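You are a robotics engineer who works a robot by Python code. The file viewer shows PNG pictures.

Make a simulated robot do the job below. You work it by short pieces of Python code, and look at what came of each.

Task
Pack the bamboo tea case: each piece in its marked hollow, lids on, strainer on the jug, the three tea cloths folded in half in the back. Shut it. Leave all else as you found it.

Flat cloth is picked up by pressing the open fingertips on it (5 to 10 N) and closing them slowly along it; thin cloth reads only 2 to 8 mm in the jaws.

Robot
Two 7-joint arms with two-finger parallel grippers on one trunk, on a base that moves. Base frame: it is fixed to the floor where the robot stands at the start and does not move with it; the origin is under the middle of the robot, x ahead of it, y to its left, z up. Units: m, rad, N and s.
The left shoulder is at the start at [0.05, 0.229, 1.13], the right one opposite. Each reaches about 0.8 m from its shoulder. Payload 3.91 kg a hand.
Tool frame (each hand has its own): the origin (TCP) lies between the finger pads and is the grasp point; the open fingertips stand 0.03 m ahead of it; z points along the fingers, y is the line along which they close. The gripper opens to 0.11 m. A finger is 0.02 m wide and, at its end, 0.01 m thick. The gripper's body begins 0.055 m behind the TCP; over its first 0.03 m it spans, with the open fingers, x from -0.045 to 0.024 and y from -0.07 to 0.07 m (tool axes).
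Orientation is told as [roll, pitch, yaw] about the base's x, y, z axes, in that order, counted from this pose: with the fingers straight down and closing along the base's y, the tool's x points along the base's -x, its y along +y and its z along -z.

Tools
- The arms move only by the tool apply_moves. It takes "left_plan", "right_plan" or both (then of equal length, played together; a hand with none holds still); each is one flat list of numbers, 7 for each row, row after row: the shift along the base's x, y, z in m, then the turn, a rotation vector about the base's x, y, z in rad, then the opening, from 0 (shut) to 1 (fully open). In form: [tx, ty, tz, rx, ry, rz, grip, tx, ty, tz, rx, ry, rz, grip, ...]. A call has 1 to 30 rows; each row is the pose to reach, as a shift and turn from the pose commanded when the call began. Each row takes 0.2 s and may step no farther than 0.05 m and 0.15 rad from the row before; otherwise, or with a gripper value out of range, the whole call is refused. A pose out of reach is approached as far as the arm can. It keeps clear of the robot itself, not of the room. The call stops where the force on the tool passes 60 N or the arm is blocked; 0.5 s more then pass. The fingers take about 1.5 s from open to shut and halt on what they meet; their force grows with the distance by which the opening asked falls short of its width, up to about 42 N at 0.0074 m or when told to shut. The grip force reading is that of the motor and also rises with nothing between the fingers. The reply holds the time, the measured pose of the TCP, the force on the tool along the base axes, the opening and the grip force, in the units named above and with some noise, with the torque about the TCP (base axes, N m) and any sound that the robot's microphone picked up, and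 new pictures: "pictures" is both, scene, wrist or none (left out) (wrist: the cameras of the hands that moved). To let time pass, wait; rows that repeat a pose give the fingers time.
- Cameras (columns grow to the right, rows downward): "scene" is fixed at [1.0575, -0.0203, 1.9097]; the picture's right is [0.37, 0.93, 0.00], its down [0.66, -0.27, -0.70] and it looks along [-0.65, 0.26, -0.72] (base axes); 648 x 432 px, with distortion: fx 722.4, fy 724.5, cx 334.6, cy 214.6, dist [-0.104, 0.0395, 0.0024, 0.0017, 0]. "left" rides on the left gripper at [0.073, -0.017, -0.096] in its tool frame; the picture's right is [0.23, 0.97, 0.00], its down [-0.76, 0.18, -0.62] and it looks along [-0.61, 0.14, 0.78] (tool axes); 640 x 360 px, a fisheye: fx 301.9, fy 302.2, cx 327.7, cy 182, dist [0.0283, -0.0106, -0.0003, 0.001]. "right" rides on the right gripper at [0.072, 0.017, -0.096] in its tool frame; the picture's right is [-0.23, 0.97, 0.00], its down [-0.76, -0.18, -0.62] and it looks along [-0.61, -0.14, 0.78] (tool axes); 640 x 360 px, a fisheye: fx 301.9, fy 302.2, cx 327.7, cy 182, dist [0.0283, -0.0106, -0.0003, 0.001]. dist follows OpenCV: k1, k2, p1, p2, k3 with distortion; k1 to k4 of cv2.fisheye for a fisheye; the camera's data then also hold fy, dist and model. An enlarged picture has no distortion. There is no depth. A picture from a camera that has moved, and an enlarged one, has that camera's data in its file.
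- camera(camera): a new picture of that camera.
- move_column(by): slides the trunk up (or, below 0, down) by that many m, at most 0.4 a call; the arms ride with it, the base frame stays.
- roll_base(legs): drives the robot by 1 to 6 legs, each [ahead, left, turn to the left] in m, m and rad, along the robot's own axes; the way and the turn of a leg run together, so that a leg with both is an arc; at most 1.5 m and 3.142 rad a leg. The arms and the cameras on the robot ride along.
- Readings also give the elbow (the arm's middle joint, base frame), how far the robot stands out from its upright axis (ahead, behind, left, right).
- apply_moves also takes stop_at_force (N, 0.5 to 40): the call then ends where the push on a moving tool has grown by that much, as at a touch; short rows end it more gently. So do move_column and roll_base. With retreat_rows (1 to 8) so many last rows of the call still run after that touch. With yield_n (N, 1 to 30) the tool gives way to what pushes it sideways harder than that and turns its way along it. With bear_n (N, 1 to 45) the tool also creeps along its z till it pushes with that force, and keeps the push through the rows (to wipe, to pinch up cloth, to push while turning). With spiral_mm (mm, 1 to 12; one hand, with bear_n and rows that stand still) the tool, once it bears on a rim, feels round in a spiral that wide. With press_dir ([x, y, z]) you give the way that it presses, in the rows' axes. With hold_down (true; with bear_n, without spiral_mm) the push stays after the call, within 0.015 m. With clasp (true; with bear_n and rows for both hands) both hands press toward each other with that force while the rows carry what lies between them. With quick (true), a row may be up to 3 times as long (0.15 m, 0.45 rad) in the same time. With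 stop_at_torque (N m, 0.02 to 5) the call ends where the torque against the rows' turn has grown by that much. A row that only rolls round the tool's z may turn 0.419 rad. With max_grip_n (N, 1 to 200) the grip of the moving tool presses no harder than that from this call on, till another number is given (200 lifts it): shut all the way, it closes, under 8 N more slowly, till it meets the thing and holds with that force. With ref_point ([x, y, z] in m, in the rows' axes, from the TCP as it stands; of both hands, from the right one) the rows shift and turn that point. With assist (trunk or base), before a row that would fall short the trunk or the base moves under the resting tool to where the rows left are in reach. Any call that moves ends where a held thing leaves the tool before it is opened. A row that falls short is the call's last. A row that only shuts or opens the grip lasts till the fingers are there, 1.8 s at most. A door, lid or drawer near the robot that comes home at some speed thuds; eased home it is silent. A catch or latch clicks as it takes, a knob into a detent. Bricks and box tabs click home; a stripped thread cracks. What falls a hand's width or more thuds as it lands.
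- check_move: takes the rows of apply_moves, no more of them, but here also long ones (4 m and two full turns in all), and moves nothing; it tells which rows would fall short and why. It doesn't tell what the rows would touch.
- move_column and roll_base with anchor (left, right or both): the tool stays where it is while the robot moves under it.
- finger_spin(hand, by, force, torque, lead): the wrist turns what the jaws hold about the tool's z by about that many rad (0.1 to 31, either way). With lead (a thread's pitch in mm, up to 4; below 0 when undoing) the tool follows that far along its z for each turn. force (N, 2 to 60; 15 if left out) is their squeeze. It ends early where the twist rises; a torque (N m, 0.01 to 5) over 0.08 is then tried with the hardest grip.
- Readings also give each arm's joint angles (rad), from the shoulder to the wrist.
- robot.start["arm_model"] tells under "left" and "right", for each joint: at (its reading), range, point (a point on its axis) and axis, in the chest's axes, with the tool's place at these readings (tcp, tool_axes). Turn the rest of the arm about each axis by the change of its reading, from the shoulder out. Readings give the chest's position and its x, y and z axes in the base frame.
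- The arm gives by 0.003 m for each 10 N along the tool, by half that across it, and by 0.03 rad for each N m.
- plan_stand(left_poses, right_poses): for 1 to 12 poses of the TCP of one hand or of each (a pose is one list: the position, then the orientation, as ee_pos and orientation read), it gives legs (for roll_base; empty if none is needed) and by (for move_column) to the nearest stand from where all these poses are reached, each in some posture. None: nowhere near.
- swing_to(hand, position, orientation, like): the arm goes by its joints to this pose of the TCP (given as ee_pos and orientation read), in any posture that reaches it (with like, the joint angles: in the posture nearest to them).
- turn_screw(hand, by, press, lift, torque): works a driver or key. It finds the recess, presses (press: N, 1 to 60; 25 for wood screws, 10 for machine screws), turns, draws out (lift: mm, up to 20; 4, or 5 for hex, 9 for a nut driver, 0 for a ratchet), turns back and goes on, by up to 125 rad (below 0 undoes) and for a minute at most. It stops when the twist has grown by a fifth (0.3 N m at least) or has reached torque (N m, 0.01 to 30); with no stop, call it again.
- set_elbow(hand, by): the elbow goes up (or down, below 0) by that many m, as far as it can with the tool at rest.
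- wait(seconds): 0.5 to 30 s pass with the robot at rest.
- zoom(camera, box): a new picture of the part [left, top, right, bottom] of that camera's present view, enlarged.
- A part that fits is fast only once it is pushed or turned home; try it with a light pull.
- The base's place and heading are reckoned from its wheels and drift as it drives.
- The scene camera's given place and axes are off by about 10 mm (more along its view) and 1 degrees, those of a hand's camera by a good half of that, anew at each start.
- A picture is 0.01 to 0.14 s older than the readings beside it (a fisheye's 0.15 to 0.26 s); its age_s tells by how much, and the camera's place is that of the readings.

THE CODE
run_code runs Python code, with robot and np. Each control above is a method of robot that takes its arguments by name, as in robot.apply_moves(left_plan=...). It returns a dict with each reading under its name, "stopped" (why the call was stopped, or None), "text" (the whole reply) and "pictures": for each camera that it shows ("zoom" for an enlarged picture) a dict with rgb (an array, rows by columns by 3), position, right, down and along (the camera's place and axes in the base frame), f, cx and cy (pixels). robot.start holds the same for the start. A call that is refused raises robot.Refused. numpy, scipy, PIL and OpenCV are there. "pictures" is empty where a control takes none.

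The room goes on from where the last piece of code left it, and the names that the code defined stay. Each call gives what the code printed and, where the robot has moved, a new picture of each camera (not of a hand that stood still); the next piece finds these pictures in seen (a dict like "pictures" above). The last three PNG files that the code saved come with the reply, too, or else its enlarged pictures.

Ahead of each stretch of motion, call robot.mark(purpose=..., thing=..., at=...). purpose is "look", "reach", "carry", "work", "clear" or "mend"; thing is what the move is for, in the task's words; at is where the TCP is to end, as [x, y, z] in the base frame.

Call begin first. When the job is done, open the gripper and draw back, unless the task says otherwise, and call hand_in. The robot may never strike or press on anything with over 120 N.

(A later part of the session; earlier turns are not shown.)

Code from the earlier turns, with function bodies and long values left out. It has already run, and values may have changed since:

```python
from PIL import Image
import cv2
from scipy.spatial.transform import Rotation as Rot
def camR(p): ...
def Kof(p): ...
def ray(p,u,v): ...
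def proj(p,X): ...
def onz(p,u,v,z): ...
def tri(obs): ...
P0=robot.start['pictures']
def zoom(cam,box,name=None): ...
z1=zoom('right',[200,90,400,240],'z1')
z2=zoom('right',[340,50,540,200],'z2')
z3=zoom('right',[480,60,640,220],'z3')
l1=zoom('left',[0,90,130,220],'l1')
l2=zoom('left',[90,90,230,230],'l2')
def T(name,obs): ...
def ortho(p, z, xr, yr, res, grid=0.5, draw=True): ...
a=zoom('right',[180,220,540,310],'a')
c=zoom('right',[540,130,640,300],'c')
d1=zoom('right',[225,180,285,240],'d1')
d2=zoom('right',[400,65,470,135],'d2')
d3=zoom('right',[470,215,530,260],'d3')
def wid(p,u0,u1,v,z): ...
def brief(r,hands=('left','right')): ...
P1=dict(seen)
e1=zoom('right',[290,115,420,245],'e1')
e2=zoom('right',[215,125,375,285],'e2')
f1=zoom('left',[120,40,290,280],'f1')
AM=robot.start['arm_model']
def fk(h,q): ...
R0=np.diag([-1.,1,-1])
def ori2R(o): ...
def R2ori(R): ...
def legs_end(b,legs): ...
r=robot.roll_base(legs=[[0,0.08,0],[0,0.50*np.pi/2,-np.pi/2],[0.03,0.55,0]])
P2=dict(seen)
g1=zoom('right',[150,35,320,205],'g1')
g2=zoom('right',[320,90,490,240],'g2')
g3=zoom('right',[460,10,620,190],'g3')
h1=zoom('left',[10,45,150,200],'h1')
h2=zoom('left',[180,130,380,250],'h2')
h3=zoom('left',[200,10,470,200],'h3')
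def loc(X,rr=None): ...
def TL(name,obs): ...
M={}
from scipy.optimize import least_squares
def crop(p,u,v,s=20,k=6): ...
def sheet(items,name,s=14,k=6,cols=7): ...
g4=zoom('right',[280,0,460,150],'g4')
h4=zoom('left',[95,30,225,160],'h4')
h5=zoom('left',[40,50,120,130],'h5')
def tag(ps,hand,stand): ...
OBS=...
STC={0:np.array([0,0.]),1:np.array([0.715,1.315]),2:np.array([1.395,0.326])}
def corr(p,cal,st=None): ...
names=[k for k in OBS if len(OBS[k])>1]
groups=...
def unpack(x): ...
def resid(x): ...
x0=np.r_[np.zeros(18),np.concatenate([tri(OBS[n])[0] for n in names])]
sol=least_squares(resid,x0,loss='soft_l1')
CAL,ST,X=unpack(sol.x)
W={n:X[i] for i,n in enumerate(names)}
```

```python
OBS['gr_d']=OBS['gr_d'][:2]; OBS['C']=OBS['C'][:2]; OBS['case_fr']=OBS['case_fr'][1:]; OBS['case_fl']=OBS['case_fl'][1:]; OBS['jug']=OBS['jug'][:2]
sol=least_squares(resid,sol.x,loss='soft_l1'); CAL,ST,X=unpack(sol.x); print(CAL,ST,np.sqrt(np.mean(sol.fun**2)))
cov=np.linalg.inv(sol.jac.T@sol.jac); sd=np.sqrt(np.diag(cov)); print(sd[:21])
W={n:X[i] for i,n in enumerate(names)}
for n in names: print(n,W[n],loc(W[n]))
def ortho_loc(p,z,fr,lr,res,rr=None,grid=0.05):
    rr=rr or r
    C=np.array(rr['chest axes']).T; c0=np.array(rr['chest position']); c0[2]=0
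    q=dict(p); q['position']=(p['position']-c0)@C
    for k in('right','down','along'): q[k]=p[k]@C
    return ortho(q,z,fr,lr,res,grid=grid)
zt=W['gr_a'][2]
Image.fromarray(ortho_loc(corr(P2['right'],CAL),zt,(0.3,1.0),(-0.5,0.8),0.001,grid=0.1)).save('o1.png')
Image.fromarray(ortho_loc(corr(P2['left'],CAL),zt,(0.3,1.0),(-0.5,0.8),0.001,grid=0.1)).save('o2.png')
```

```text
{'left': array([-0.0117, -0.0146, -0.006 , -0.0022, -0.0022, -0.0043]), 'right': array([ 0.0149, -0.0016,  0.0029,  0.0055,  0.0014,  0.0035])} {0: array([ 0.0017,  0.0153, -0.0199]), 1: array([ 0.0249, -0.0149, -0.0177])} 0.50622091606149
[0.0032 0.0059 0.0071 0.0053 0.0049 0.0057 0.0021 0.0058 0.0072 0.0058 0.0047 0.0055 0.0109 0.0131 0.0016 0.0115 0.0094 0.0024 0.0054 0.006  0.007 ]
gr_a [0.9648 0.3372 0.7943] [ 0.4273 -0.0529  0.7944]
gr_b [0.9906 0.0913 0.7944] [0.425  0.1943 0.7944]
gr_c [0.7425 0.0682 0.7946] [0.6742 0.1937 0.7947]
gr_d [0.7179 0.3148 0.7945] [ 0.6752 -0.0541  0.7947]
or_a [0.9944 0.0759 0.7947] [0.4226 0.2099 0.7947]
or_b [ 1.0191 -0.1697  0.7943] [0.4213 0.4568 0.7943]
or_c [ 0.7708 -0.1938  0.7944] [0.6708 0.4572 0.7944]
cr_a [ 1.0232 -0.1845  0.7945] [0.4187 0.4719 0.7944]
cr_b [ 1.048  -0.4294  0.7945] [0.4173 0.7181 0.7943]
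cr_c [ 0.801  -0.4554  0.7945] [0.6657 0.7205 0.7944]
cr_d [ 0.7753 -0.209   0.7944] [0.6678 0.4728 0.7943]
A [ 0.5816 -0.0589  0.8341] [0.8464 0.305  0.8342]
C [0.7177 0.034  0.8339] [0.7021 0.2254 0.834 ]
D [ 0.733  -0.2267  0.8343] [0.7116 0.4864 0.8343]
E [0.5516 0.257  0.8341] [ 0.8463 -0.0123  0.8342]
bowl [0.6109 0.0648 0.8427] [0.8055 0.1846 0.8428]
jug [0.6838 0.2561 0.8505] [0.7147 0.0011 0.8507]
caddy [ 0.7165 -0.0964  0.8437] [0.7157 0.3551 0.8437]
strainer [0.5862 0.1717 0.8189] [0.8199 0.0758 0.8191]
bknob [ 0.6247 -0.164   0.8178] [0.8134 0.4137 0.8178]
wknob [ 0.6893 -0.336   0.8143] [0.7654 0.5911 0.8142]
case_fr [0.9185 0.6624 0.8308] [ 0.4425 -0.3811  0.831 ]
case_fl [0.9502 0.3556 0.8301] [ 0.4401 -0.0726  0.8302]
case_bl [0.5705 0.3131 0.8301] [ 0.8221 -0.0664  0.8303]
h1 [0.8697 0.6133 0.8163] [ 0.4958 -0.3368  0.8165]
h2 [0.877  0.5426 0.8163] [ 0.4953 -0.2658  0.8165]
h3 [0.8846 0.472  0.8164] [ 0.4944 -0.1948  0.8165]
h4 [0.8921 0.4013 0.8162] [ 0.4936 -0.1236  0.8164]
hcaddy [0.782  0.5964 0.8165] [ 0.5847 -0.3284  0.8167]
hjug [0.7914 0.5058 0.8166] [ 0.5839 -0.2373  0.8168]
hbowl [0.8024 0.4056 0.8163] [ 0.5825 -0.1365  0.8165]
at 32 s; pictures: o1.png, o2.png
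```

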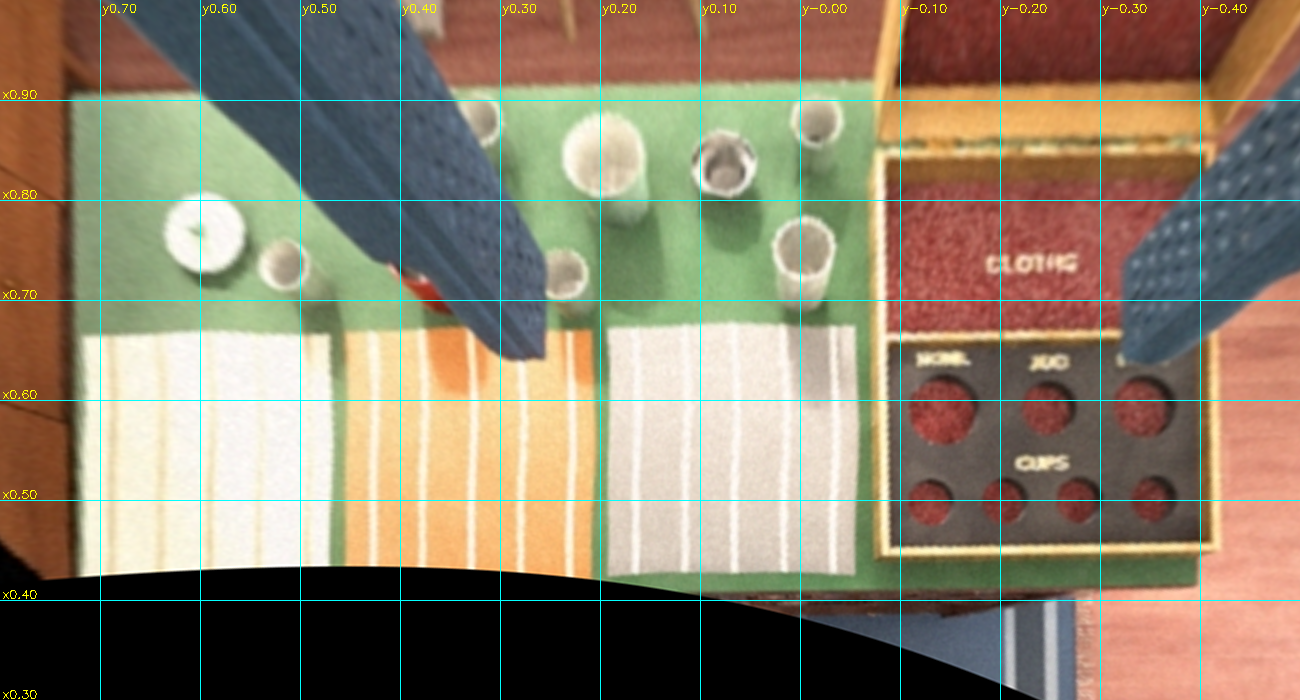

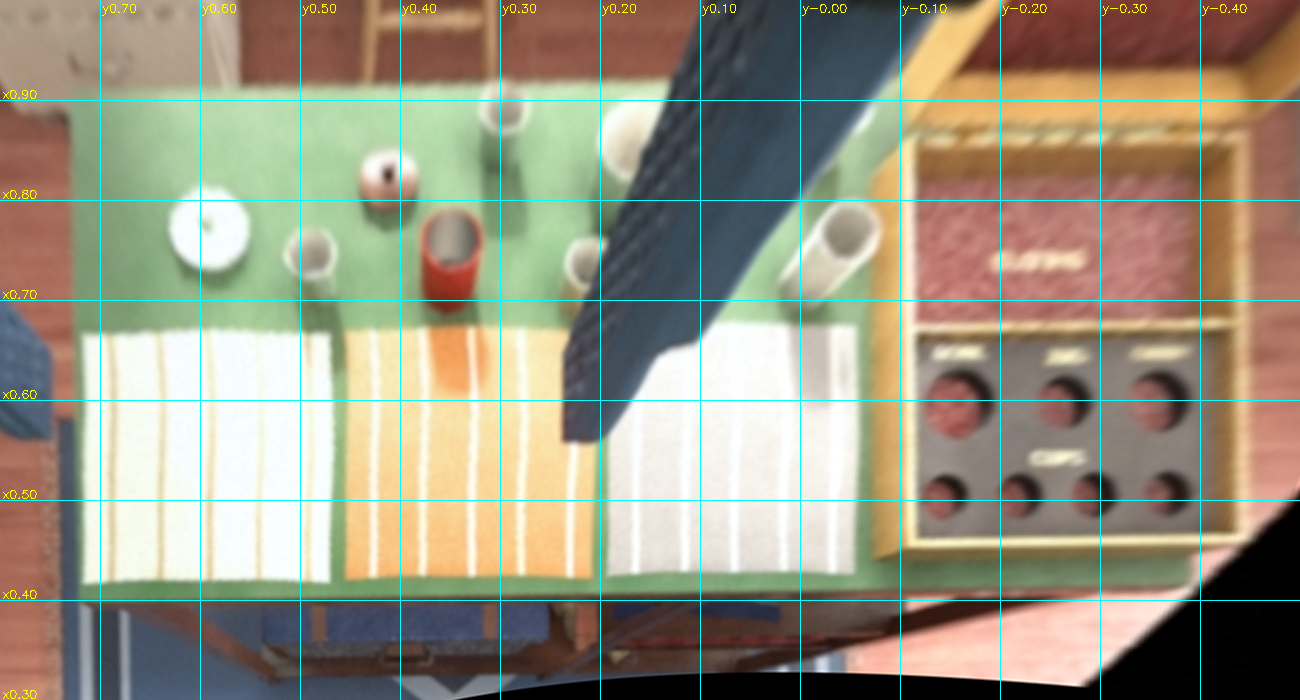

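```python
import time
def Rz(a): return Rot.from_rotvec([0,0,a]).as_matrix()
def Ry(a): return Rot.from_rotvec([0,a,0]).as_matrix()
def Rx(a): return Rot.from_rotvec([a,0,0]).as_matrix()
def Rt(psi,phi): return Rz(psi)@Ry(-phi)@R0
# closed-form reach test of the wrist point (shoulder-elbow-wrist), with the shoulder's limits
def wrist_ok(h,w,margin=0.598):
    sg=1 if h=='left' else -1
    v=np.array([w[0]-0.05,sg*w[1]-0.229,w[2]]); L=np.linalg.norm(v)
    if L>margin or L<0.22: return False
    a_=(0.3106**2-0.3007**2+L*L)/(2*L); rad=np.sqrt(max(0.3106**2-a_*a_,0)); n=v/L
    ey=a_*n[1]+rad*np.sqrt(1-n[1]**2)
    return ey>-0.3106*np.sin(0.30)
L={n:loc(W[n]) for n in W}
jobs=dict(A='h2',C='h3',D='h4',E='h1',bowl='hbowl',jug='hjug',caddy='hcaddy',strainer='hjug',bknob='hcaddy',wknob='hbowl')
def need_tilt(h,pt,z,stand):
    fb,lb,yb,zc=stand
    v=Rz(-yb)@np.array([pt[0]-fb,pt[1]-lb,0]); v[2]=z-zc
    for phi in range(0,50,5):
        for psi in np.radians(np.arange(-90,91,15)):
            if wrist_ok(h,v-0.19*np.array([np.sin(np.radians(phi))*np.cos(psi),np.sin(np.radians(phi))*np.sin(psi),-np.cos(np.radians(phi))])): return phi
    return 99
res=[]
for zc,kn in((1.13,0.16),(1.18,0.13),(1.23,0.095)):
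  for yb in np.radians([0,-15,-30,-45]):
    clear=max(kn*np.cos(yb)+0.13*abs(np.sin(yb))+0.06,0.10*np.cos(yb)+0.2*abs(np.sin(yb)))+0.03
    for lb in np.arange(-0.15,0.2,0.05):
        st=(0.402-clear,lb,yb,zc); t={}
        for n,hn in jobs.items():
            t[n]=min((max(need_tilt(h,L[n],0.845,st),need_tilt(h,L[hn],0.88,st)),h[0]) for h in('left','right'))
        res.append((max(v[0] for v in t.values()),sum(v[0] for v in t.values()),np.round(st,3),t))
res.sort(key=lambda x:x[:2])
for x in res[:12]: print(x)
print([x for x in res if x[2][2]==0][:3])
```

```text
(10, 10, array([ 0.107,  0.05 , -0.785,  1.13 ]), {'A': (0, 'l'), 'C': (0, 'l'), 'D': (0, 'l'), 'E': (0, 'l'), 'bowl': (0, 'l'), 'jug': (0, 'l'), 'caddy': (0, 'l'), 'strainer': (0, 'l'), 'bknob': (0, 'l'), 'wknob': (10, 'l')})
(10, 10, array([ 0.128,  0.05 , -0.785,  1.18 ]), {'A': (0, 'l'), 'C': (0, 'l'), 'D': (0, 'l'), 'E': (0, 'l'), 'bowl': (0, 'l'), 'jug': (0, 'l'), 'caddy': (0, 'l'), 'strainer': (0, 'l'), 'bknob': (0, 'l'), 'wknob': (10, 'l')})
(10, 10, array([ 0.153,  0.05 , -0.785,  1.23 ]), {'A': (0, 'l'), 'C': (0, 'l'), 'D': (0, 'l'), 'E': (0, 'l'), 'bowl': (0, 'l'), 'jug': (0, 'l'), 'caddy': (0, 'l'), 'strainer': (0, 'l'), 'bknob': (0, 'l'), 'wknob': (10, 'l')})
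(10, 25, array([ 0.107,  0.1  , -0.785,  1.13 ]), {'A': (0, 'l'), 'C': (0, 'l'), 'D': (0, 'l'), 'E': (5, 'l'), 'bowl': (0, 'l'), 'jug': (0, 'l'), 'caddy': (10, 'l'), 'strainer': (0, 'l'), 'bknob': (10, 'l'), 'wknob': (0, 'l')})
(10, 25, array([ 0.128,  0.1  , -0.785,  1.18 ]), {'A': (0, 'l'), 'C': (0, 'l'), 'D': (0, 'l'), 'E': (5, 'l'), 'bowl': (0, 'l'), 'jug': (0, 'l'), 'caddy': (10, 'l'), 'strainer': (0, 'l'), 'bknob': (10, 'l'), 'wknob': (0, 'l')})
(10, 25, array([ 0.153,  0.1  , -0.785,  1.23 ]), {'A': (0, 'l'), 'C': (0, 'l'), 'D': (0, 'l'), 'E': (5, 'l'), 'bowl': (0, 'l'), 'jug': (0, 'l'), 'caddy': (10, 'l'), 'strainer': (0, 'l'), 'bknob': (10, 'l'), 'wknob': (0, 'l')})
(15, 15, array([ 0.165,  0.   , -0.524,  1.23 ]), {'A': (0, 'l'), 'C': (0, 'l'), 'D': (0, 'l'), 'E': (0, 'l'), 'bowl': (0, 'l'), 'jug': (0, 'l'), 'caddy': (0, 'l'), 'strainer': (0, 'l'), 'bknob': (0, 'l'), 'wknob': (15, 'l')})
(15, 50, array([ 0.165,  0.05 , -0.524,  1.23 ]), {'A': (0, 'l'), 'C': (0, 'l'), 'D': (0, 'l'), 'E': (15, 'l'), 'bowl': (0, 'l'), 'jug': (0, 'l'), 'caddy': (15, 'l'), 'strainer': (0, 'l'), 'bknob': (15, 'l'), 'wknob': (5, 'l')})
(15, 55, array([ 0.108,  0.05 , -0.524,  1.13 ]), {'A': (0, 'l'), 'C': (0, 'l'), 'D': (0, 'l'), 'E': (15, 'l'), 'bowl': (0, 'l'), 'jug': (0, 'l'), 'caddy': (15, 'l'), 'strainer': (0, 'l'), 'bknob': (15, 'l'), 'wknob': (10, 'l')})
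(15, 55, array([ 0.134,  0.05 , -0.524,  1.18 ]), {'A': (0, 'l'), 'C': (0, 'l'), 'D': (0, 'l'), 'E': (15, 'l'), 'bowl': (0, 'l'), 'jug': (0, 'l'), 'caddy': (15, 'l'), 'strainer': (0, 'l'), 'bknob': (15, 'l'), 'wknob': (10, 'l')})
(20, 20, array([ 0.128,  0.   , -0.785,  1.18 ]), {'A': (0, 'l'), 'C': (0, 'l'), 'D': (0, 'l'), 'E': (0, 'l'), 'bowl': (0, 'l'), 'jug': (0, 'l'), 'caddy': (0, 'l'), 'strainer': (0, 'l'), 'bknob': (0, 'l'), 'wknob': (20, 'l')})
(20, 20, array([ 0.153,  0.   , -0.785,  1.23 ]), {'A': (0, 'l'), 'C': (0, 'l'), 'D': (0, 'l'), 'E': (0, 'l'), 'bowl': (0, 'l'), 'jug': (0, 'l'), 'caddy': (0, 'l'), 'strainer': (0, 'l'), 'bknob': (0, 'l'), 'wknob': (20, 'l')})
[(45, 175, array([ 0.217, -0.05 ,  0.   ,  1.23 ]), {'A': (20, 'l'), 'C': (0, 'l'), 'D': (0, 'l'), 'E': (25, 'r'), 'bowl': (0, 'l'), 'jug': (0, 'r'), 'caddy': (45, 'l'), 'strainer': (10, 'l'), 'bknob': (45, 'l'), 'wknob': (30, 'l')}), (45, 190, array([ 0.182, -0.05 ,  0.   ,  1.18 ]), {'A': (20, 'l'), 'C': (0, 'l'), 'D': (0, 'l'), 'E': (35, 'r'), 'bowl': (0, 'l'), 'jug': (0, 'r'), 'caddy': (45, 'l'), 'strainer': (10, 'l'), 'bknob': (45, 'l'), 'wknob': (35, 'l')}), (45, 220, array([ 0.152, -0.05 ,  0.   ,  1.13 ]), {'A': (25, 'l'), 'C': (0, 'l'), 'D': (5, 'l'), 'E': (40, 'r'), 'bowl': (5, 'l'), 'jug': (0, 'r'), 'caddy': (45, 'l'), 'strainer': (15, 'l'), 'bknob': (45, 'l'), 'wknob': (40, 'l')})]
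at 32 s; pictures: none, as the robot has not moved
```

```python
fa=zoom('left',[180,105,240,165],'fa'); fb=zoom('left',[415,155,475,215],'fb')
fc=zoom('right',[180,135,240,195]); fd=zoom('right',[440,85,500,145])
Image.fromarray(np.hstack([fc['rgb'],fd['rgb']])).save('fc.png')
def tool(rr,h): return np.array(rr[h+'_ee_pos']),ori2R(rr[h+'_orientation'])
for h,(p1,p2) in dict(left=(fa,fb),right=(fc,fd)).items():
    tag([p1,p2],h,2); t,R=tool(r,h)
    print(h,(p1['position']-t)@R)
    for p,y in((p1,-.055),(p2,.055)):
        print([proj(p,t+R@[x,y,0.03]) for x in(0.01,-0.01)],[proj(corr(p,CAL),t+R@[x,y,0.03]) for x in(0.01,-0.01)])
```

```text
left [ 0.0729 -0.018  -0.0959]
[array([405.7457,  48.5092]), array([407.349 , 358.9886])] [array([513.3278,  76.7262]), array([508.8184, 373.0612])]
[array([255.0596,   8.2195]), array([116.4426, 258.4884])] [array([305.8651,  26.7578]), array([166.2896, 268.1276])]
right [ 0.0721  0.0165 -0.0956]
[array([403.4421, 168.5351]), array([541.8603, 421.2741])] [array([294.8445, 177.2443]), array([444.1598, 436.8275])]
[array([  9.9266, 224.8841]), array([  5.9293, 536.614 ])] [array([-69.0329, 215.8178]), array([-63.7327, 537.1076])]
at 32 s; pictures: fa.png, fb.png, fc.png
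```

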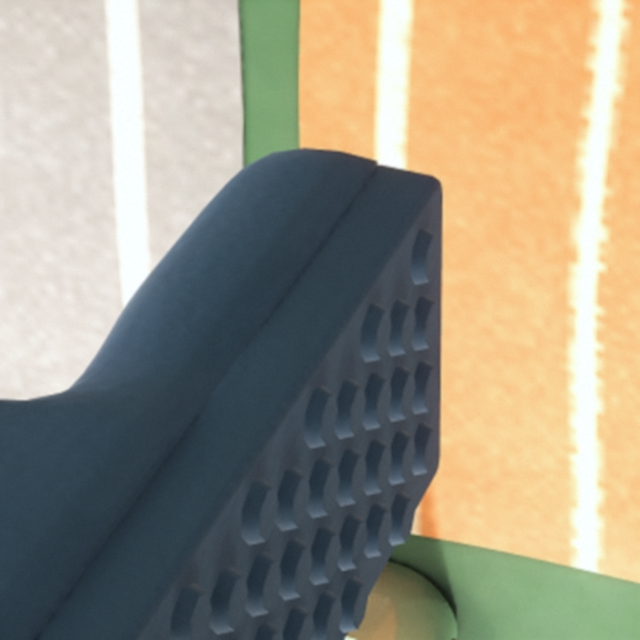

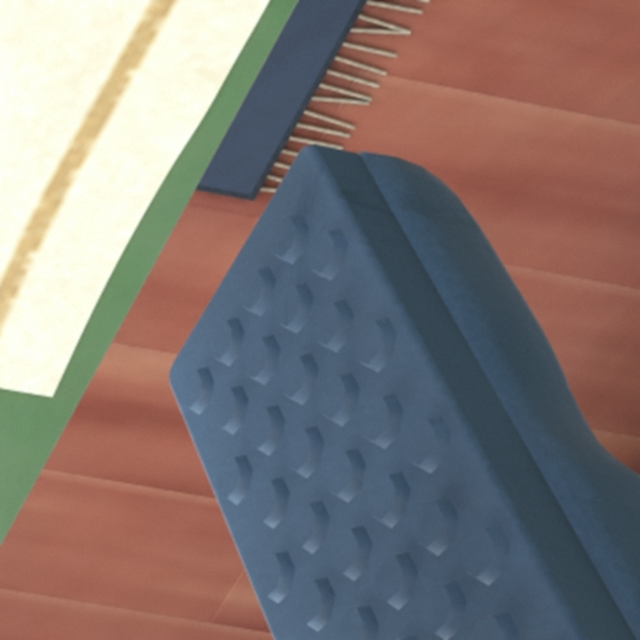

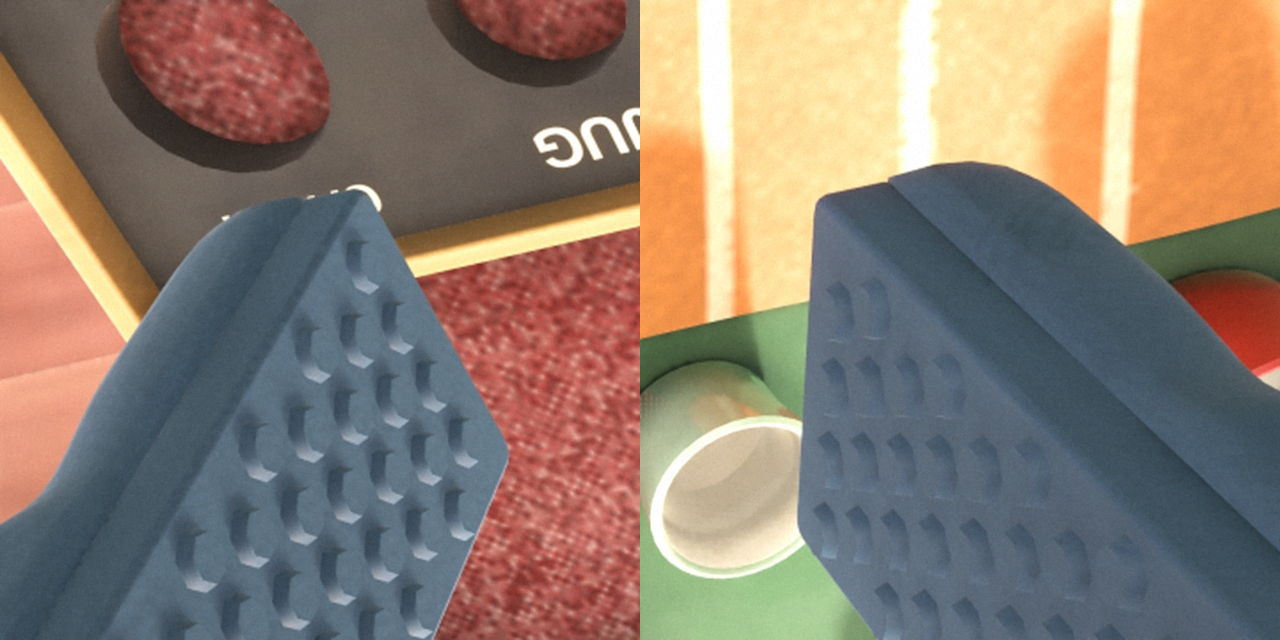

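```python
FOBS={'left':[(fa,441,178,.01,-.055),(fa,438,474,-.01,-.055),(fb,310,144,.01,.055),(fb,168,375,-.01,.055)],
      'right':[(fc,363,187,.01,-.055),(fc,511,457,-.01,-.055),(fd,178,197,.01,.055),(fd,157,532,-.01,.055)]}
# nominal mounts
MNT={}
for h,sg in(('left',1),('right',-1)):
    t,R=tool(r,h); p=P2[h]
    MNT[h]=((p['position']-t)@R, R.T@camR(p)); print(h,MNT[h])
TL2={h:tool(r,h) for h in('left','right')}
def fres(cal,h,sig=3.):
    t,R=TL2[h]; o=[]
    for p,u,v,x,y in FOBS[h]: o+=list((proj(corr(p,cal),t+R@[x,y,0.03])-[u,v])/sig)
    return o
for h in FOBS:
    s_=least_squares(lambda x: np.r_[fres({h:x},h),x[:3]/0.012,x[3:]/0.006],np.zeros(6)); print(h,s_.x,s_.fun[:8]*3)
def resid2(x):
    cal,st,X=unpack(x)
    return np.r_[resid(x),fres(cal,'left',10.),fres(cal,'right',10.)]
sol2=least_squares(resid2,sol.x,loss='soft_l1'); CAL2,ST2,X2=unpack(sol2.x); print(CAL2,ST2,np.sqrt(np.mean(sol2.fun**2)),sol2.fun[-16:]*10)
for i,n in enumerate(names): print(n,loc(X2[i]),end='; ')
```

```text
left (array([ 0.0729, -0.018 , -0.0959]), array([[ 0.2279, -0.7615, -0.6069],
       [ 0.9736,  0.1782,  0.1419],
       [ 0.    , -0.6233,  0.782 ]]))
right (array([ 0.0721,  0.0165, -0.0956]), array([[-0.2275, -0.7615, -0.6069],
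       [ 0.9738, -0.1784, -0.1412],
       [-0.0008, -0.623 ,  0.7822]]))
left [-0.0115 -0.0047 -0.0086 -0.0018 -0.0094  0.0019] [-0.1758 -2.3342  1.4328  2.9174  1.796  -5.0237 -3.3519  4.8975]
right [-0.0091  0.0101  0.0051 -0.0044 -0.0036  0.0135] [-2.9824 -2.2762  4.9831  1.8117 -0.0273 -4.4231 -1.59    5.45  ]
{'left': array([-0.0076, -0.0104, -0.0091, -0.0009, -0.0087,  0.0017]), 'right': array([ 0.0197,  0.0028, -0.0006, -0.0032,  0.0001,  0.014 ])} {0: array([-0.0173,  0.0229, -0.0202]), 1: array([ 0.0226,  0.0085, -0.0181])} 0.5963584445893924 [ 1.7146 -2.9337  4.0115  1.8727  2.0753 -5.964  -2.084   4.9311 -2.3828 -4.8704  2.5688  4.8719 -3.8804 -3.7185 -1.03   11.1298]
gr_a [ 0.4303 -0.0629  0.7704]; gr_b [0.4268 0.1906 0.77  ]; gr_c [0.6817 0.191  0.7704]; gr_d [ 0.684  -0.0623  0.7703]; or_a [0.4243 0.2067 0.7704]; or_b [0.4217 0.4602 0.7699]; or_c [0.6771 0.4616 0.7701]; cr_a [0.4189 0.4758 0.7701]; cr_b [0.416  0.7287 0.7701]; cr_c [0.6708 0.732  0.7702]; cr_d [0.674  0.4776 0.77  ]; A [0.8573 0.3068 0.811 ]; C [0.7096 0.2244 0.811 ]; D [0.7188 0.4918 0.8113]; E [ 0.8582 -0.0199  0.811 ]; bowl [0.816  0.1826 0.8207]; jug [ 0.7241 -0.0062  0.8273]; caddy [0.7232 0.3575 0.8211]; strainer [0.8308 0.0707 0.7948]; bknob [0.8232 0.4183 0.7945]; wknob [0.7733 0.5996 0.791 ]; case_fr [ 0.4477 -0.3972  0.8083]; case_fl [ 0.4436 -0.083   0.8076]; case_bl [ 0.8342 -0.0751  0.8075]; h1 [ 0.5019 -0.3521  0.7935]; h2 [ 0.501  -0.2797  0.7934]; h3 [ 0.4998 -0.2072  0.7933]; h4 [ 0.4987 -0.1346  0.793 ]; hcaddy [ 0.5927 -0.343   0.7935]; hjug [ 0.5915 -0.25    0.7935]; hbowl [ 0.5896 -0.1471  0.793 ];
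at 32 s; pictures: none, as the robot has not moved
```

```python
from scipy.ndimage import map_coordinates, gaussian_filter
CAL=CAL2; ST=ST2; W={n:X2[i] for i,n in enumerate(names)}; L={n:loc(W[n]) for n in W}
r2=r
def circ(c,rad,ang): return np.stack([c[0]+rad*np.cos(ang),c[1]+rad*np.sin(ang),np.full_like(ang,c[2])],-1)
def edges(p,c,rad,ang=None,w=0.003,pol=0,sig=1.0,chan=None):
    """edge points of a level circle: search radially +-w; pol +1: brighter outside, -1: darker outside"""
    if ang is None: ang=np.linspace(0,2*np.pi,90,endpoint=False)
    im=p['rgb'].astype(float)
    if chan is not None: im=(im@np.array(chan,float))[...,None]
    im=gaussian_filter(im,(sig,sig,0)); ds=np.linspace(-w,w,61); out=[]
    for a_ in ang:
        P_=np.stack([c[0]+(rad+ds)*np.cos(a_),c[1]+(rad+ds)*np.sin(a_),np.full_like(ds,c[2])],-1); uv=proj(p,P_)
        if uv.min()<2 or uv[:,0].max()>im.shape[1]-3 or uv[:,1].max()>im.shape[0]-3: continue
        v=np.stack([map_coordinates(im[...,k],[uv[:,1],uv[:,0]],order=1) for k in range(im.shape[2])],-1)
        g=np.gradient(v,axis=0); s_=np.linalg.norm(g,axis=1) if pol==0 else pol*g.mean(1)
        i=int(np.argmax(s_))
        if 1<i<len(ds)-2 and s_[i]>0.05: out.append(uv[i])
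    return np.array(out)
def fitc(p,uv,z,c0,r0,fixr=False):
    P_=np.array([onz(p,u,v,z)[:2] for u,v in uv]); best=None; rng=np.random.default_rng(0)
    f=lambda x,Q: np.linalg.norm(Q-x[:2],axis=1)-(r0 if fixr else x[2])
    for it in range(150):
        Q=P_[rng.choice(len(P_),3,replace=False)]
        A_=np.c_[2*Q,np.ones(3)]
        try: s_=np.linalg.solve(A_,(Q**2).sum(1))
        except: continue
        x=np.r_[s_[:2],np.sqrt(s_[2]+s_[:2]@s_[:2])]
        if abs(x[2]-r0)>0.2*r0: continue
        n=(np.abs(f(x,P_))<0.0004).sum()
        if best is None or n>best[0]: best=(n,x)
    x=best[1]
    for it in range(3):
        m=np.abs(f(x,P_))<0.0005
        x=least_squares(lambda x:f(x,P_[m])*1000,x).x
    if fixr: x[2]=r0
    return np.r_[x[:2],z],x[2],uv[m],len(uv)
def draw(p,cs,name=None,pts=()):
    im=p['rgb'].copy()
    for c,rad in cs:
        uv=proj(p,circ(c,rad,np.linspace(0,2*np.pi,48,endpoint=False)))
        for u,v in uv:
            if abs(u)<5000 and abs(v)<5000: cv2.circle(im,(int(round(u)),int(round(v))),1,(0,255,255),-1)
    for u,v in pts: cv2.circle(im,(int(round(u)),int(round(v))),1,(255,0,255),-1)
    if name: Image.fromarray(im).save(name)
    return im
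gp=corr(g1,CAL); cs=[]
for n,r0 in dict(h1=.0235,h2=.0235,h3=.0235,h4=.0235,hcaddy=.031,hjug=.027,hbowl=.034).items():
    c_,rad=W[n],r0
    for w in(0.004,0.0015):
        uv=edges(gp,c_,rad,w=w,pol=1,chan=[0,.5,.5]); c_,rad,inl,nn=fitc(gp,uv,W[n][2],c_,rad)
    print(n,loc(c_),round(2*rad,4),len(inl),nn); cs.append((c_,rad))
draw(gp,cs,'a.png')
gp=corr(g2,CAL); cs=[]
for n,r0 in dict(E=.024,jug=.028,bowl=.038,strainer=.032).items():
    c_,rad=W[n],r0
    for w in(0.004,0.0015):
        uv=edges(gp,c_,rad,w=w,pol=-1,chan=[.5,0,.5]); c_,rad,inl,nn=fitc(gp,uv,W[n][2],c_,rad)
    print(n,loc(c_),round(2*rad,4),len(inl),nn); cs.append((c_,rad))
draw(gp,cs,'b.png')
```

```text
h1 [ 0.5039 -0.3549  0.7935] 0.0454 74 88
h2 [ 0.5021 -0.2816  0.7934] 0.0459 71 87
h3 [ 0.5008 -0.2085  0.7933] 0.0455 74 85
h4 [ 0.4994 -0.1351  0.793 ] 0.0455 72 86
hcaddy [ 0.5948 -0.3447  0.7935] 0.0617 66 88
hjug [ 0.593  -0.2513  0.7935] 0.0535 70 90
hbowl [ 0.5911 -0.1475  0.793 ] 0.0696 74 83
E [ 0.859 -0.019  0.811] 0.049 78 90
jug [ 0.7249 -0.0068  0.8273] 0.0574 80 88
bowl [0.8164 0.1822 0.8207] 0.0773 85 90
strainer [0.8308 0.0716 0.7948] 0.0637 81 90
at 32 s; pictures: a.png, b.png
```

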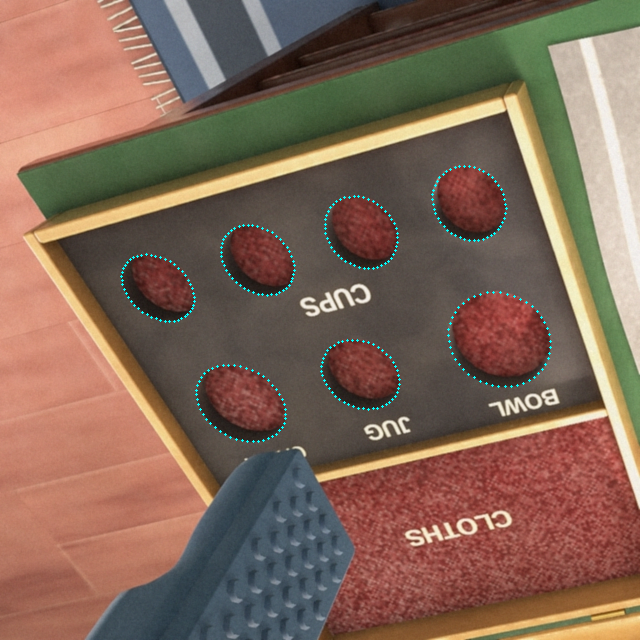

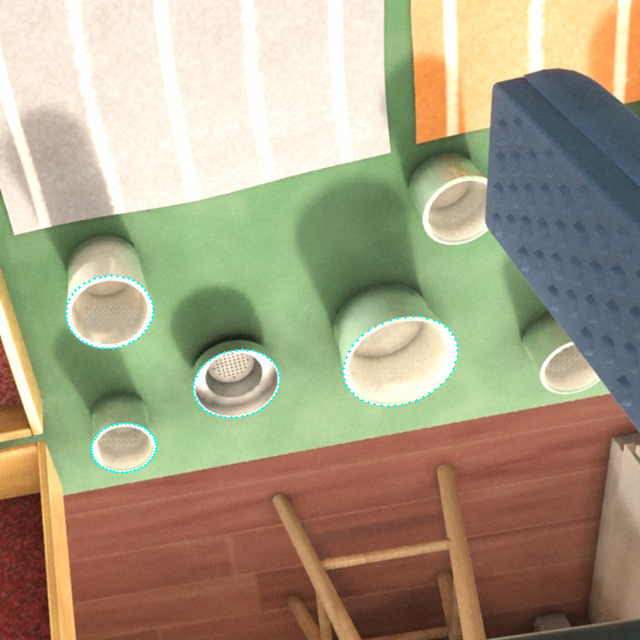

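```python
def leg_to(dx,dy,t):
    if abs(t)<1e-6: return [dx,dy,0.]
    A_=np.array([[np.sin(t),-(1-np.cos(t))],[1-np.cos(t),np.sin(t)]])/t
    al=np.linalg.solve(A_,[dx,dy]); return [float(al[0]),float(al[1]),float(t)]
C2=np.array(r2['chest axes']).T; O2=np.array(r2['chest position']); O2[2]=0; HEAD2=np.arctan2(C2[1,0],C2[0,0])
C2=Rz(HEAD2)
def wl(p): return O2+C2@np.asarray(p,float)      # table-local -> base frame
def lw(X): return (np.asarray(X,float)-O2)@C2
def RL(psi,phi): return C2@Rt(np.radians(psi),np.radians(phi))
robot.mark(purpose="reach",thing="the tea pieces and the case",at=wl([0.685,0.113,1.248]).tolist())
r=robot.roll_base(legs=[leg_to(0.155,0.04,-0.775)]); brief(r); print(r['text'][-200:])
print(lw(r['chest position']),r['robot x, y, heading'][2]-HEAD2)
```

```text
t 38.4 stopped stopped in leg 1: the robot was blocked (the scanner: something stands in the base's way); the commanded pose is now the measured one base [1.2859, 0.2728, 2.63] chest z 1.2295
  left [0.7986 0.0605 1.2488] [0.004 0.007 2.631] F [-0.1, 0.2, 0.2] gap 0.11 gf 0.1 q [0.223, 2.082, 0.098, 1.876, 2.155, -1.726, 0.319]
  right [0.916  0.4677 1.2976] [-0.002 -0.007  2.623] F [-0.1, -0.1, 0.0] gap 0.11 gf 0.0 q [2.29, 0.143, -1.726, 1.307, -0.88, 1.716, -1.979]
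1, 0.0], [-0.4921, -0.8705, 0.0], [0.0, 0.0, 1.0]]
stops so far: 1
stopped in leg 1: the robot was blocked (the scanner: something stands in the base's way); the commanded pose is now the measured one
[0.1147 0.0425 1.2295] 5.676550879791496
at 38 s; pictures: scene, right, left
```

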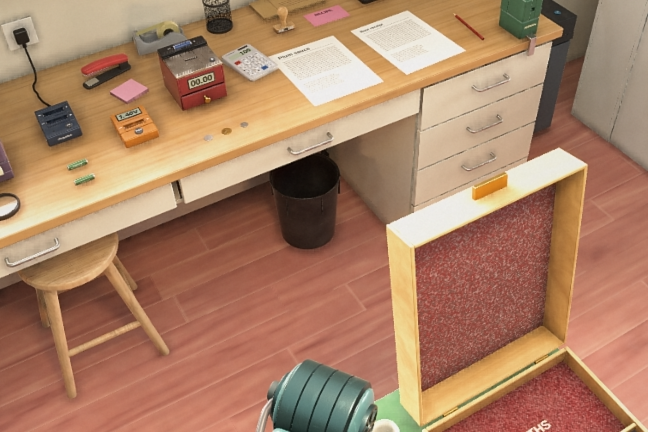

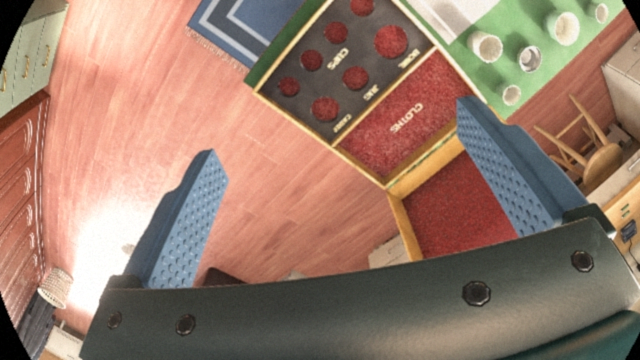

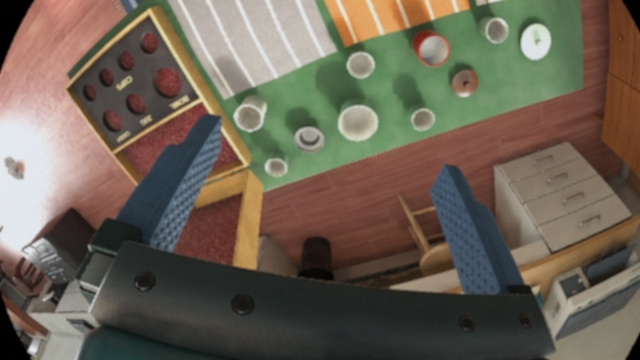

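```python
P3=dict(seen); r3=r
i1=zoom('left',[225,60,385,190]); i2=zoom('left',[400,5,560,140]); i3=zoom('left',[70,15,200,145]); i4=zoom('right',[270,0,420,130]); i5=zoom('right',[460,5,620,120])
tag([i1,i2,i3,P3['left']],'left',3); tag([i4,i5,P3['right']],'right',3)
RAD=dict(h1=.0228,h2=.0228,h3=.0228,h4=.0228,hcaddy=.0308,hjug=.0268,hbowl=.0348,A=.0245,C=.0245,D=.0245,E=.0245,jug=.0287,bowl=.0386,strainer=.0318,caddy=.029)
ims=[draw(corr(p,CAL),[(W[n],RAD[n]) for n in RAD]) for p in (i1,i2,i3,i4)]
Image.fromarray(np.vstack([np.hstack(ims[:2]),np.hstack(ims[2:])])).save('a.png')
```

```text
at 38 s; pictures: a.png
```

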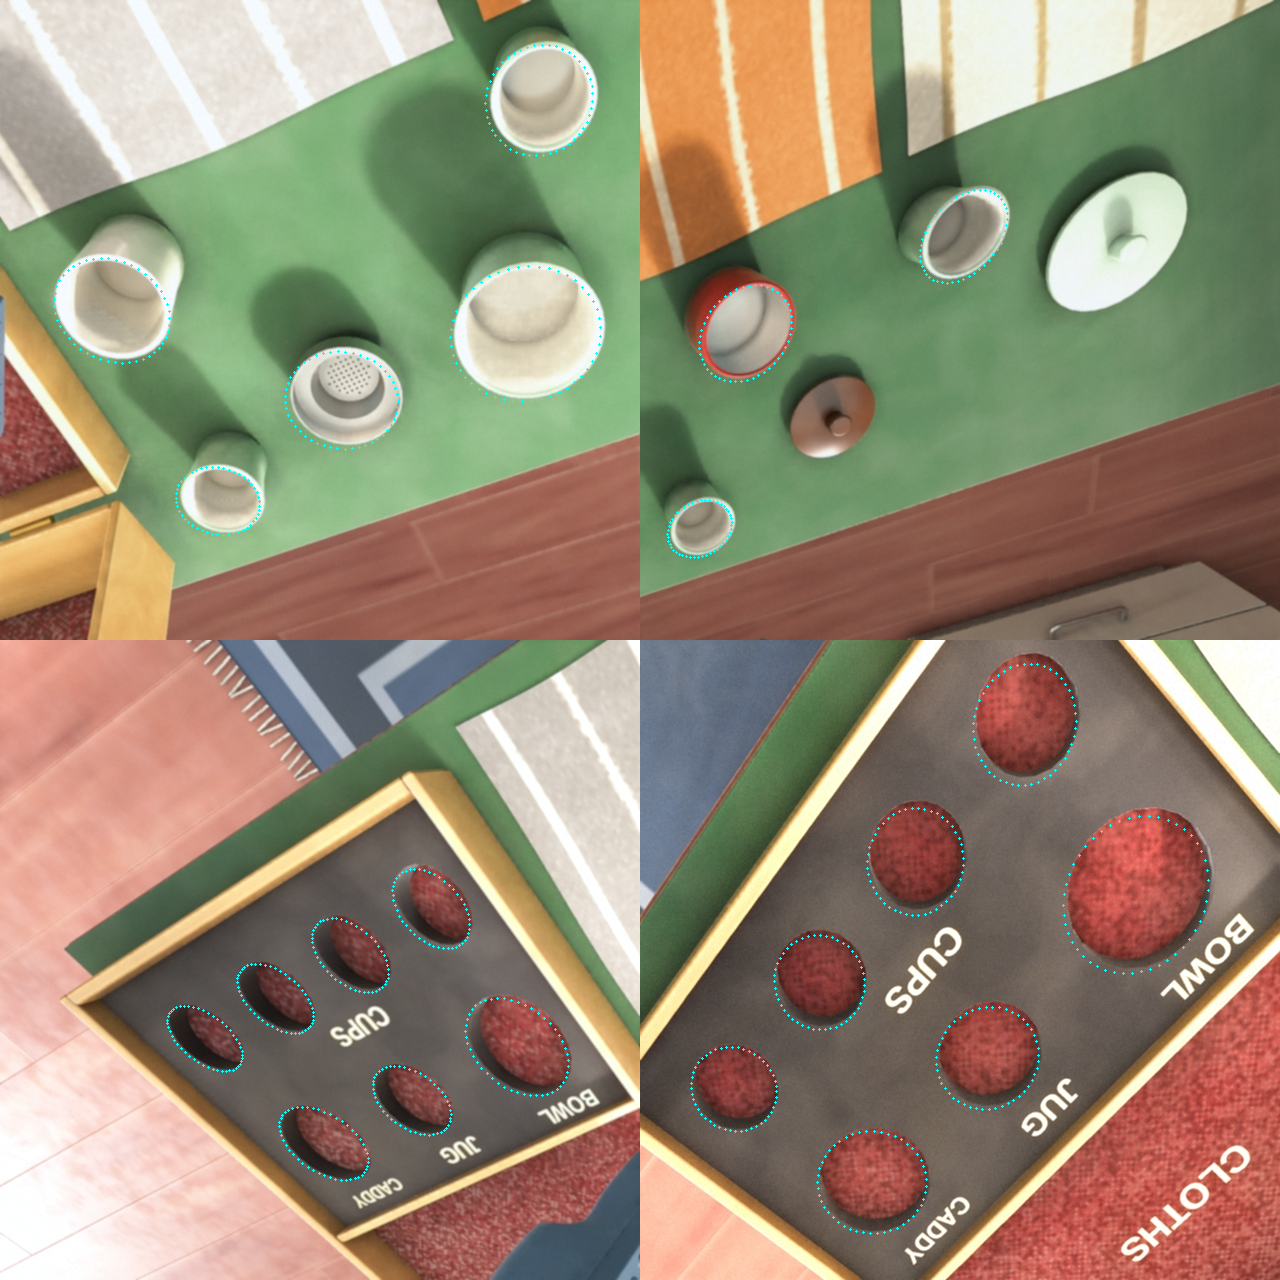

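```python
def ik(h,pos,R,q0,rr=None,wq=0.02):
    rr=rr or r
    C=np.array(rr['chest axes']).T; c0=np.array(rr['chest position']); p=C.T@(pos-c0); Rd=C.T@R
    rg=np.array(AM[h]['range'])
    def f(q):
        a_,b_,_,_=fk(h,q); return np.r_[(a_-p)*10,Rot.from_matrix(b_@Rd.T).as_rotvec()*2,(q-q0)*wq*0.1]
    s_=least_squares(f,np.clip(q0,rg[:,0]+.06,rg[:,1]-.06),bounds=(rg[:,0]+.05,rg[:,1]-.05)); return s_.x,np.linalg.norm(s_.fun[:3])/10
robot.mark(purpose="reach",thing="the tea pieces and the case",at=wl([0.62,0.21,1.19]).tolist())
r=robot.move_column(by=-0.06); brief(r)
pr=wl([0.33,-0.50,1.10]); Rr=RL(42,15)
for q0 in ([1.2,0.8,-1.0,1.3,1.0,-1.2,-0.5],[1.2,0.8,1.0,1.3,-1.0,-1.2,-0.5],[1.2,.8,-1,1.3,-2,1.3,2.2]):
    q,e=ik('right',pr,Rr,np.array(q0)); print(q,e,fk('right',q)[2][3])
```

```text
t 39.7 stopped None base [1.2859, 0.2728, 2.63] chest z 1.1687
  left [0.7989 0.0605 1.1892] [0.004 0.007 2.631] F [0.0, 0.1, 0.1] gap 0.11 gf 0.0 q [0.222, 2.084, 0.101, 1.873, 2.157, -1.728, 0.318]
  right [0.9166 0.4675 1.2383] [ 0.    -0.007  2.625] F [0.1, 0.4, 0.0] gap 0.11 gf 0.0 q [2.292, 0.141, -1.728, 1.306, -0.876, 1.717, -1.981]
[ 1.3551  0.9781 -0.8812  1.5533  1.6302 -1.8923 -0.764 ] 1.1095625998861858e-07 [ 0.2343 -0.4775 -0.0274]
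[ 1.2757  0.935  -0.7503  1.5533  1.5668 -1.9571 -0.7621] 5.778241072036046e-07 [ 0.2408 -0.4703 -0.0428]
[ 1.3657  0.9828 -0.8978  1.5536 -1.5039  1.8846  2.3773] 1.2589165985385178e-07 [ 0.2336 -0.4783 -0.0255]
at 40 s; pictures: scene, right, left
```

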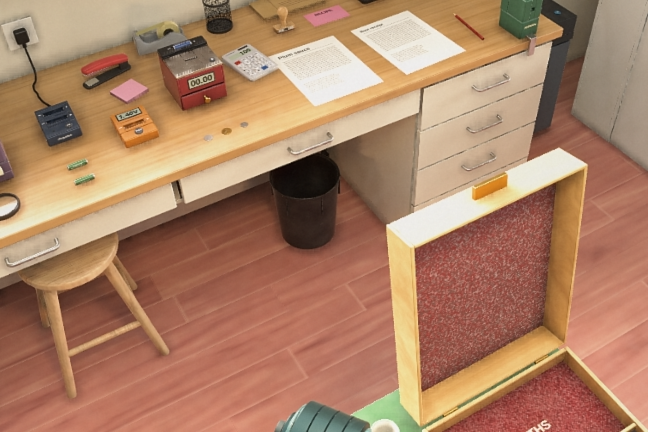

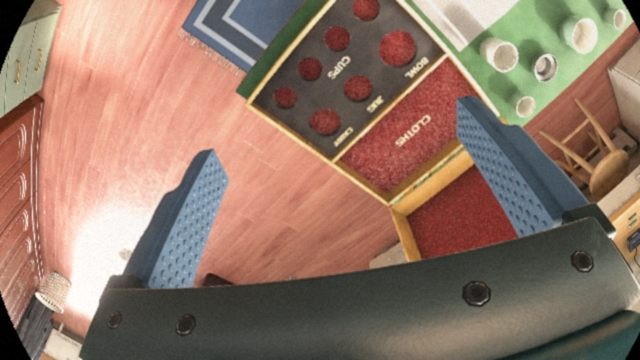

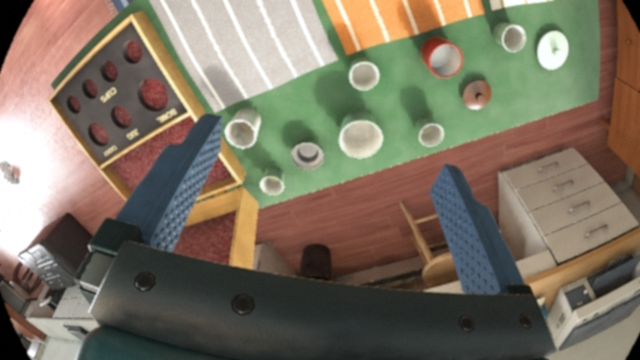

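```python
j1=zoom('left',[215,50,385,200]); j2=zoom('left',[400,15,575,155]); j3=zoom('left',[55,20,195,165]); j4=zoom('right',[265,0,425,145])
tag([j1,j2,j3],'left',3); tag([j4],'right',3)
pr=wl([0.34,-0.50,1.10]); Rr=RL(42,8)
q,e=ik('right',pr,Rr,np.array([1.37,0.98,-0.9,1.55,-1.5,1.88,2.38])); print(q,e)
robot.mark(purpose="clear",thing="the hollows of the tea case",at=pr.tolist())
r=robot.swing_to(hand='right',position=pr.tolist(),orientation=R2ori(Rr).tolist(),like=q.tolist()); brief(r)
```

```text
[ 1.4253  0.9129 -0.9633  1.5233 -1.5896  1.9549  2.3959] 2.541051368185264e-08
t 45.1 stopped None base [1.2859, 0.2728, 2.63] chest z 1.1698
  left [0.7987 0.0606 1.1883] [0.004 0.007 2.631] F [0.0, 0.1, 0.0] gap 0.11 gf 0.0 q [0.223, 2.08, 0.098, 1.876, 2.154, -1.726, 0.319]
  right [1.0094 0.7907 1.1001] [ 0.002 -0.143 -2.313] F [-0.1, -0.1, 0.2] gap 0.11 gf 0.0 q [1.442, 0.923, -0.993, 1.522, -1.573, 1.937, 2.391]
at 45 s; pictures: scene, right, 050_zoom.png, 051_zoom.png, 052_zoom.png
```

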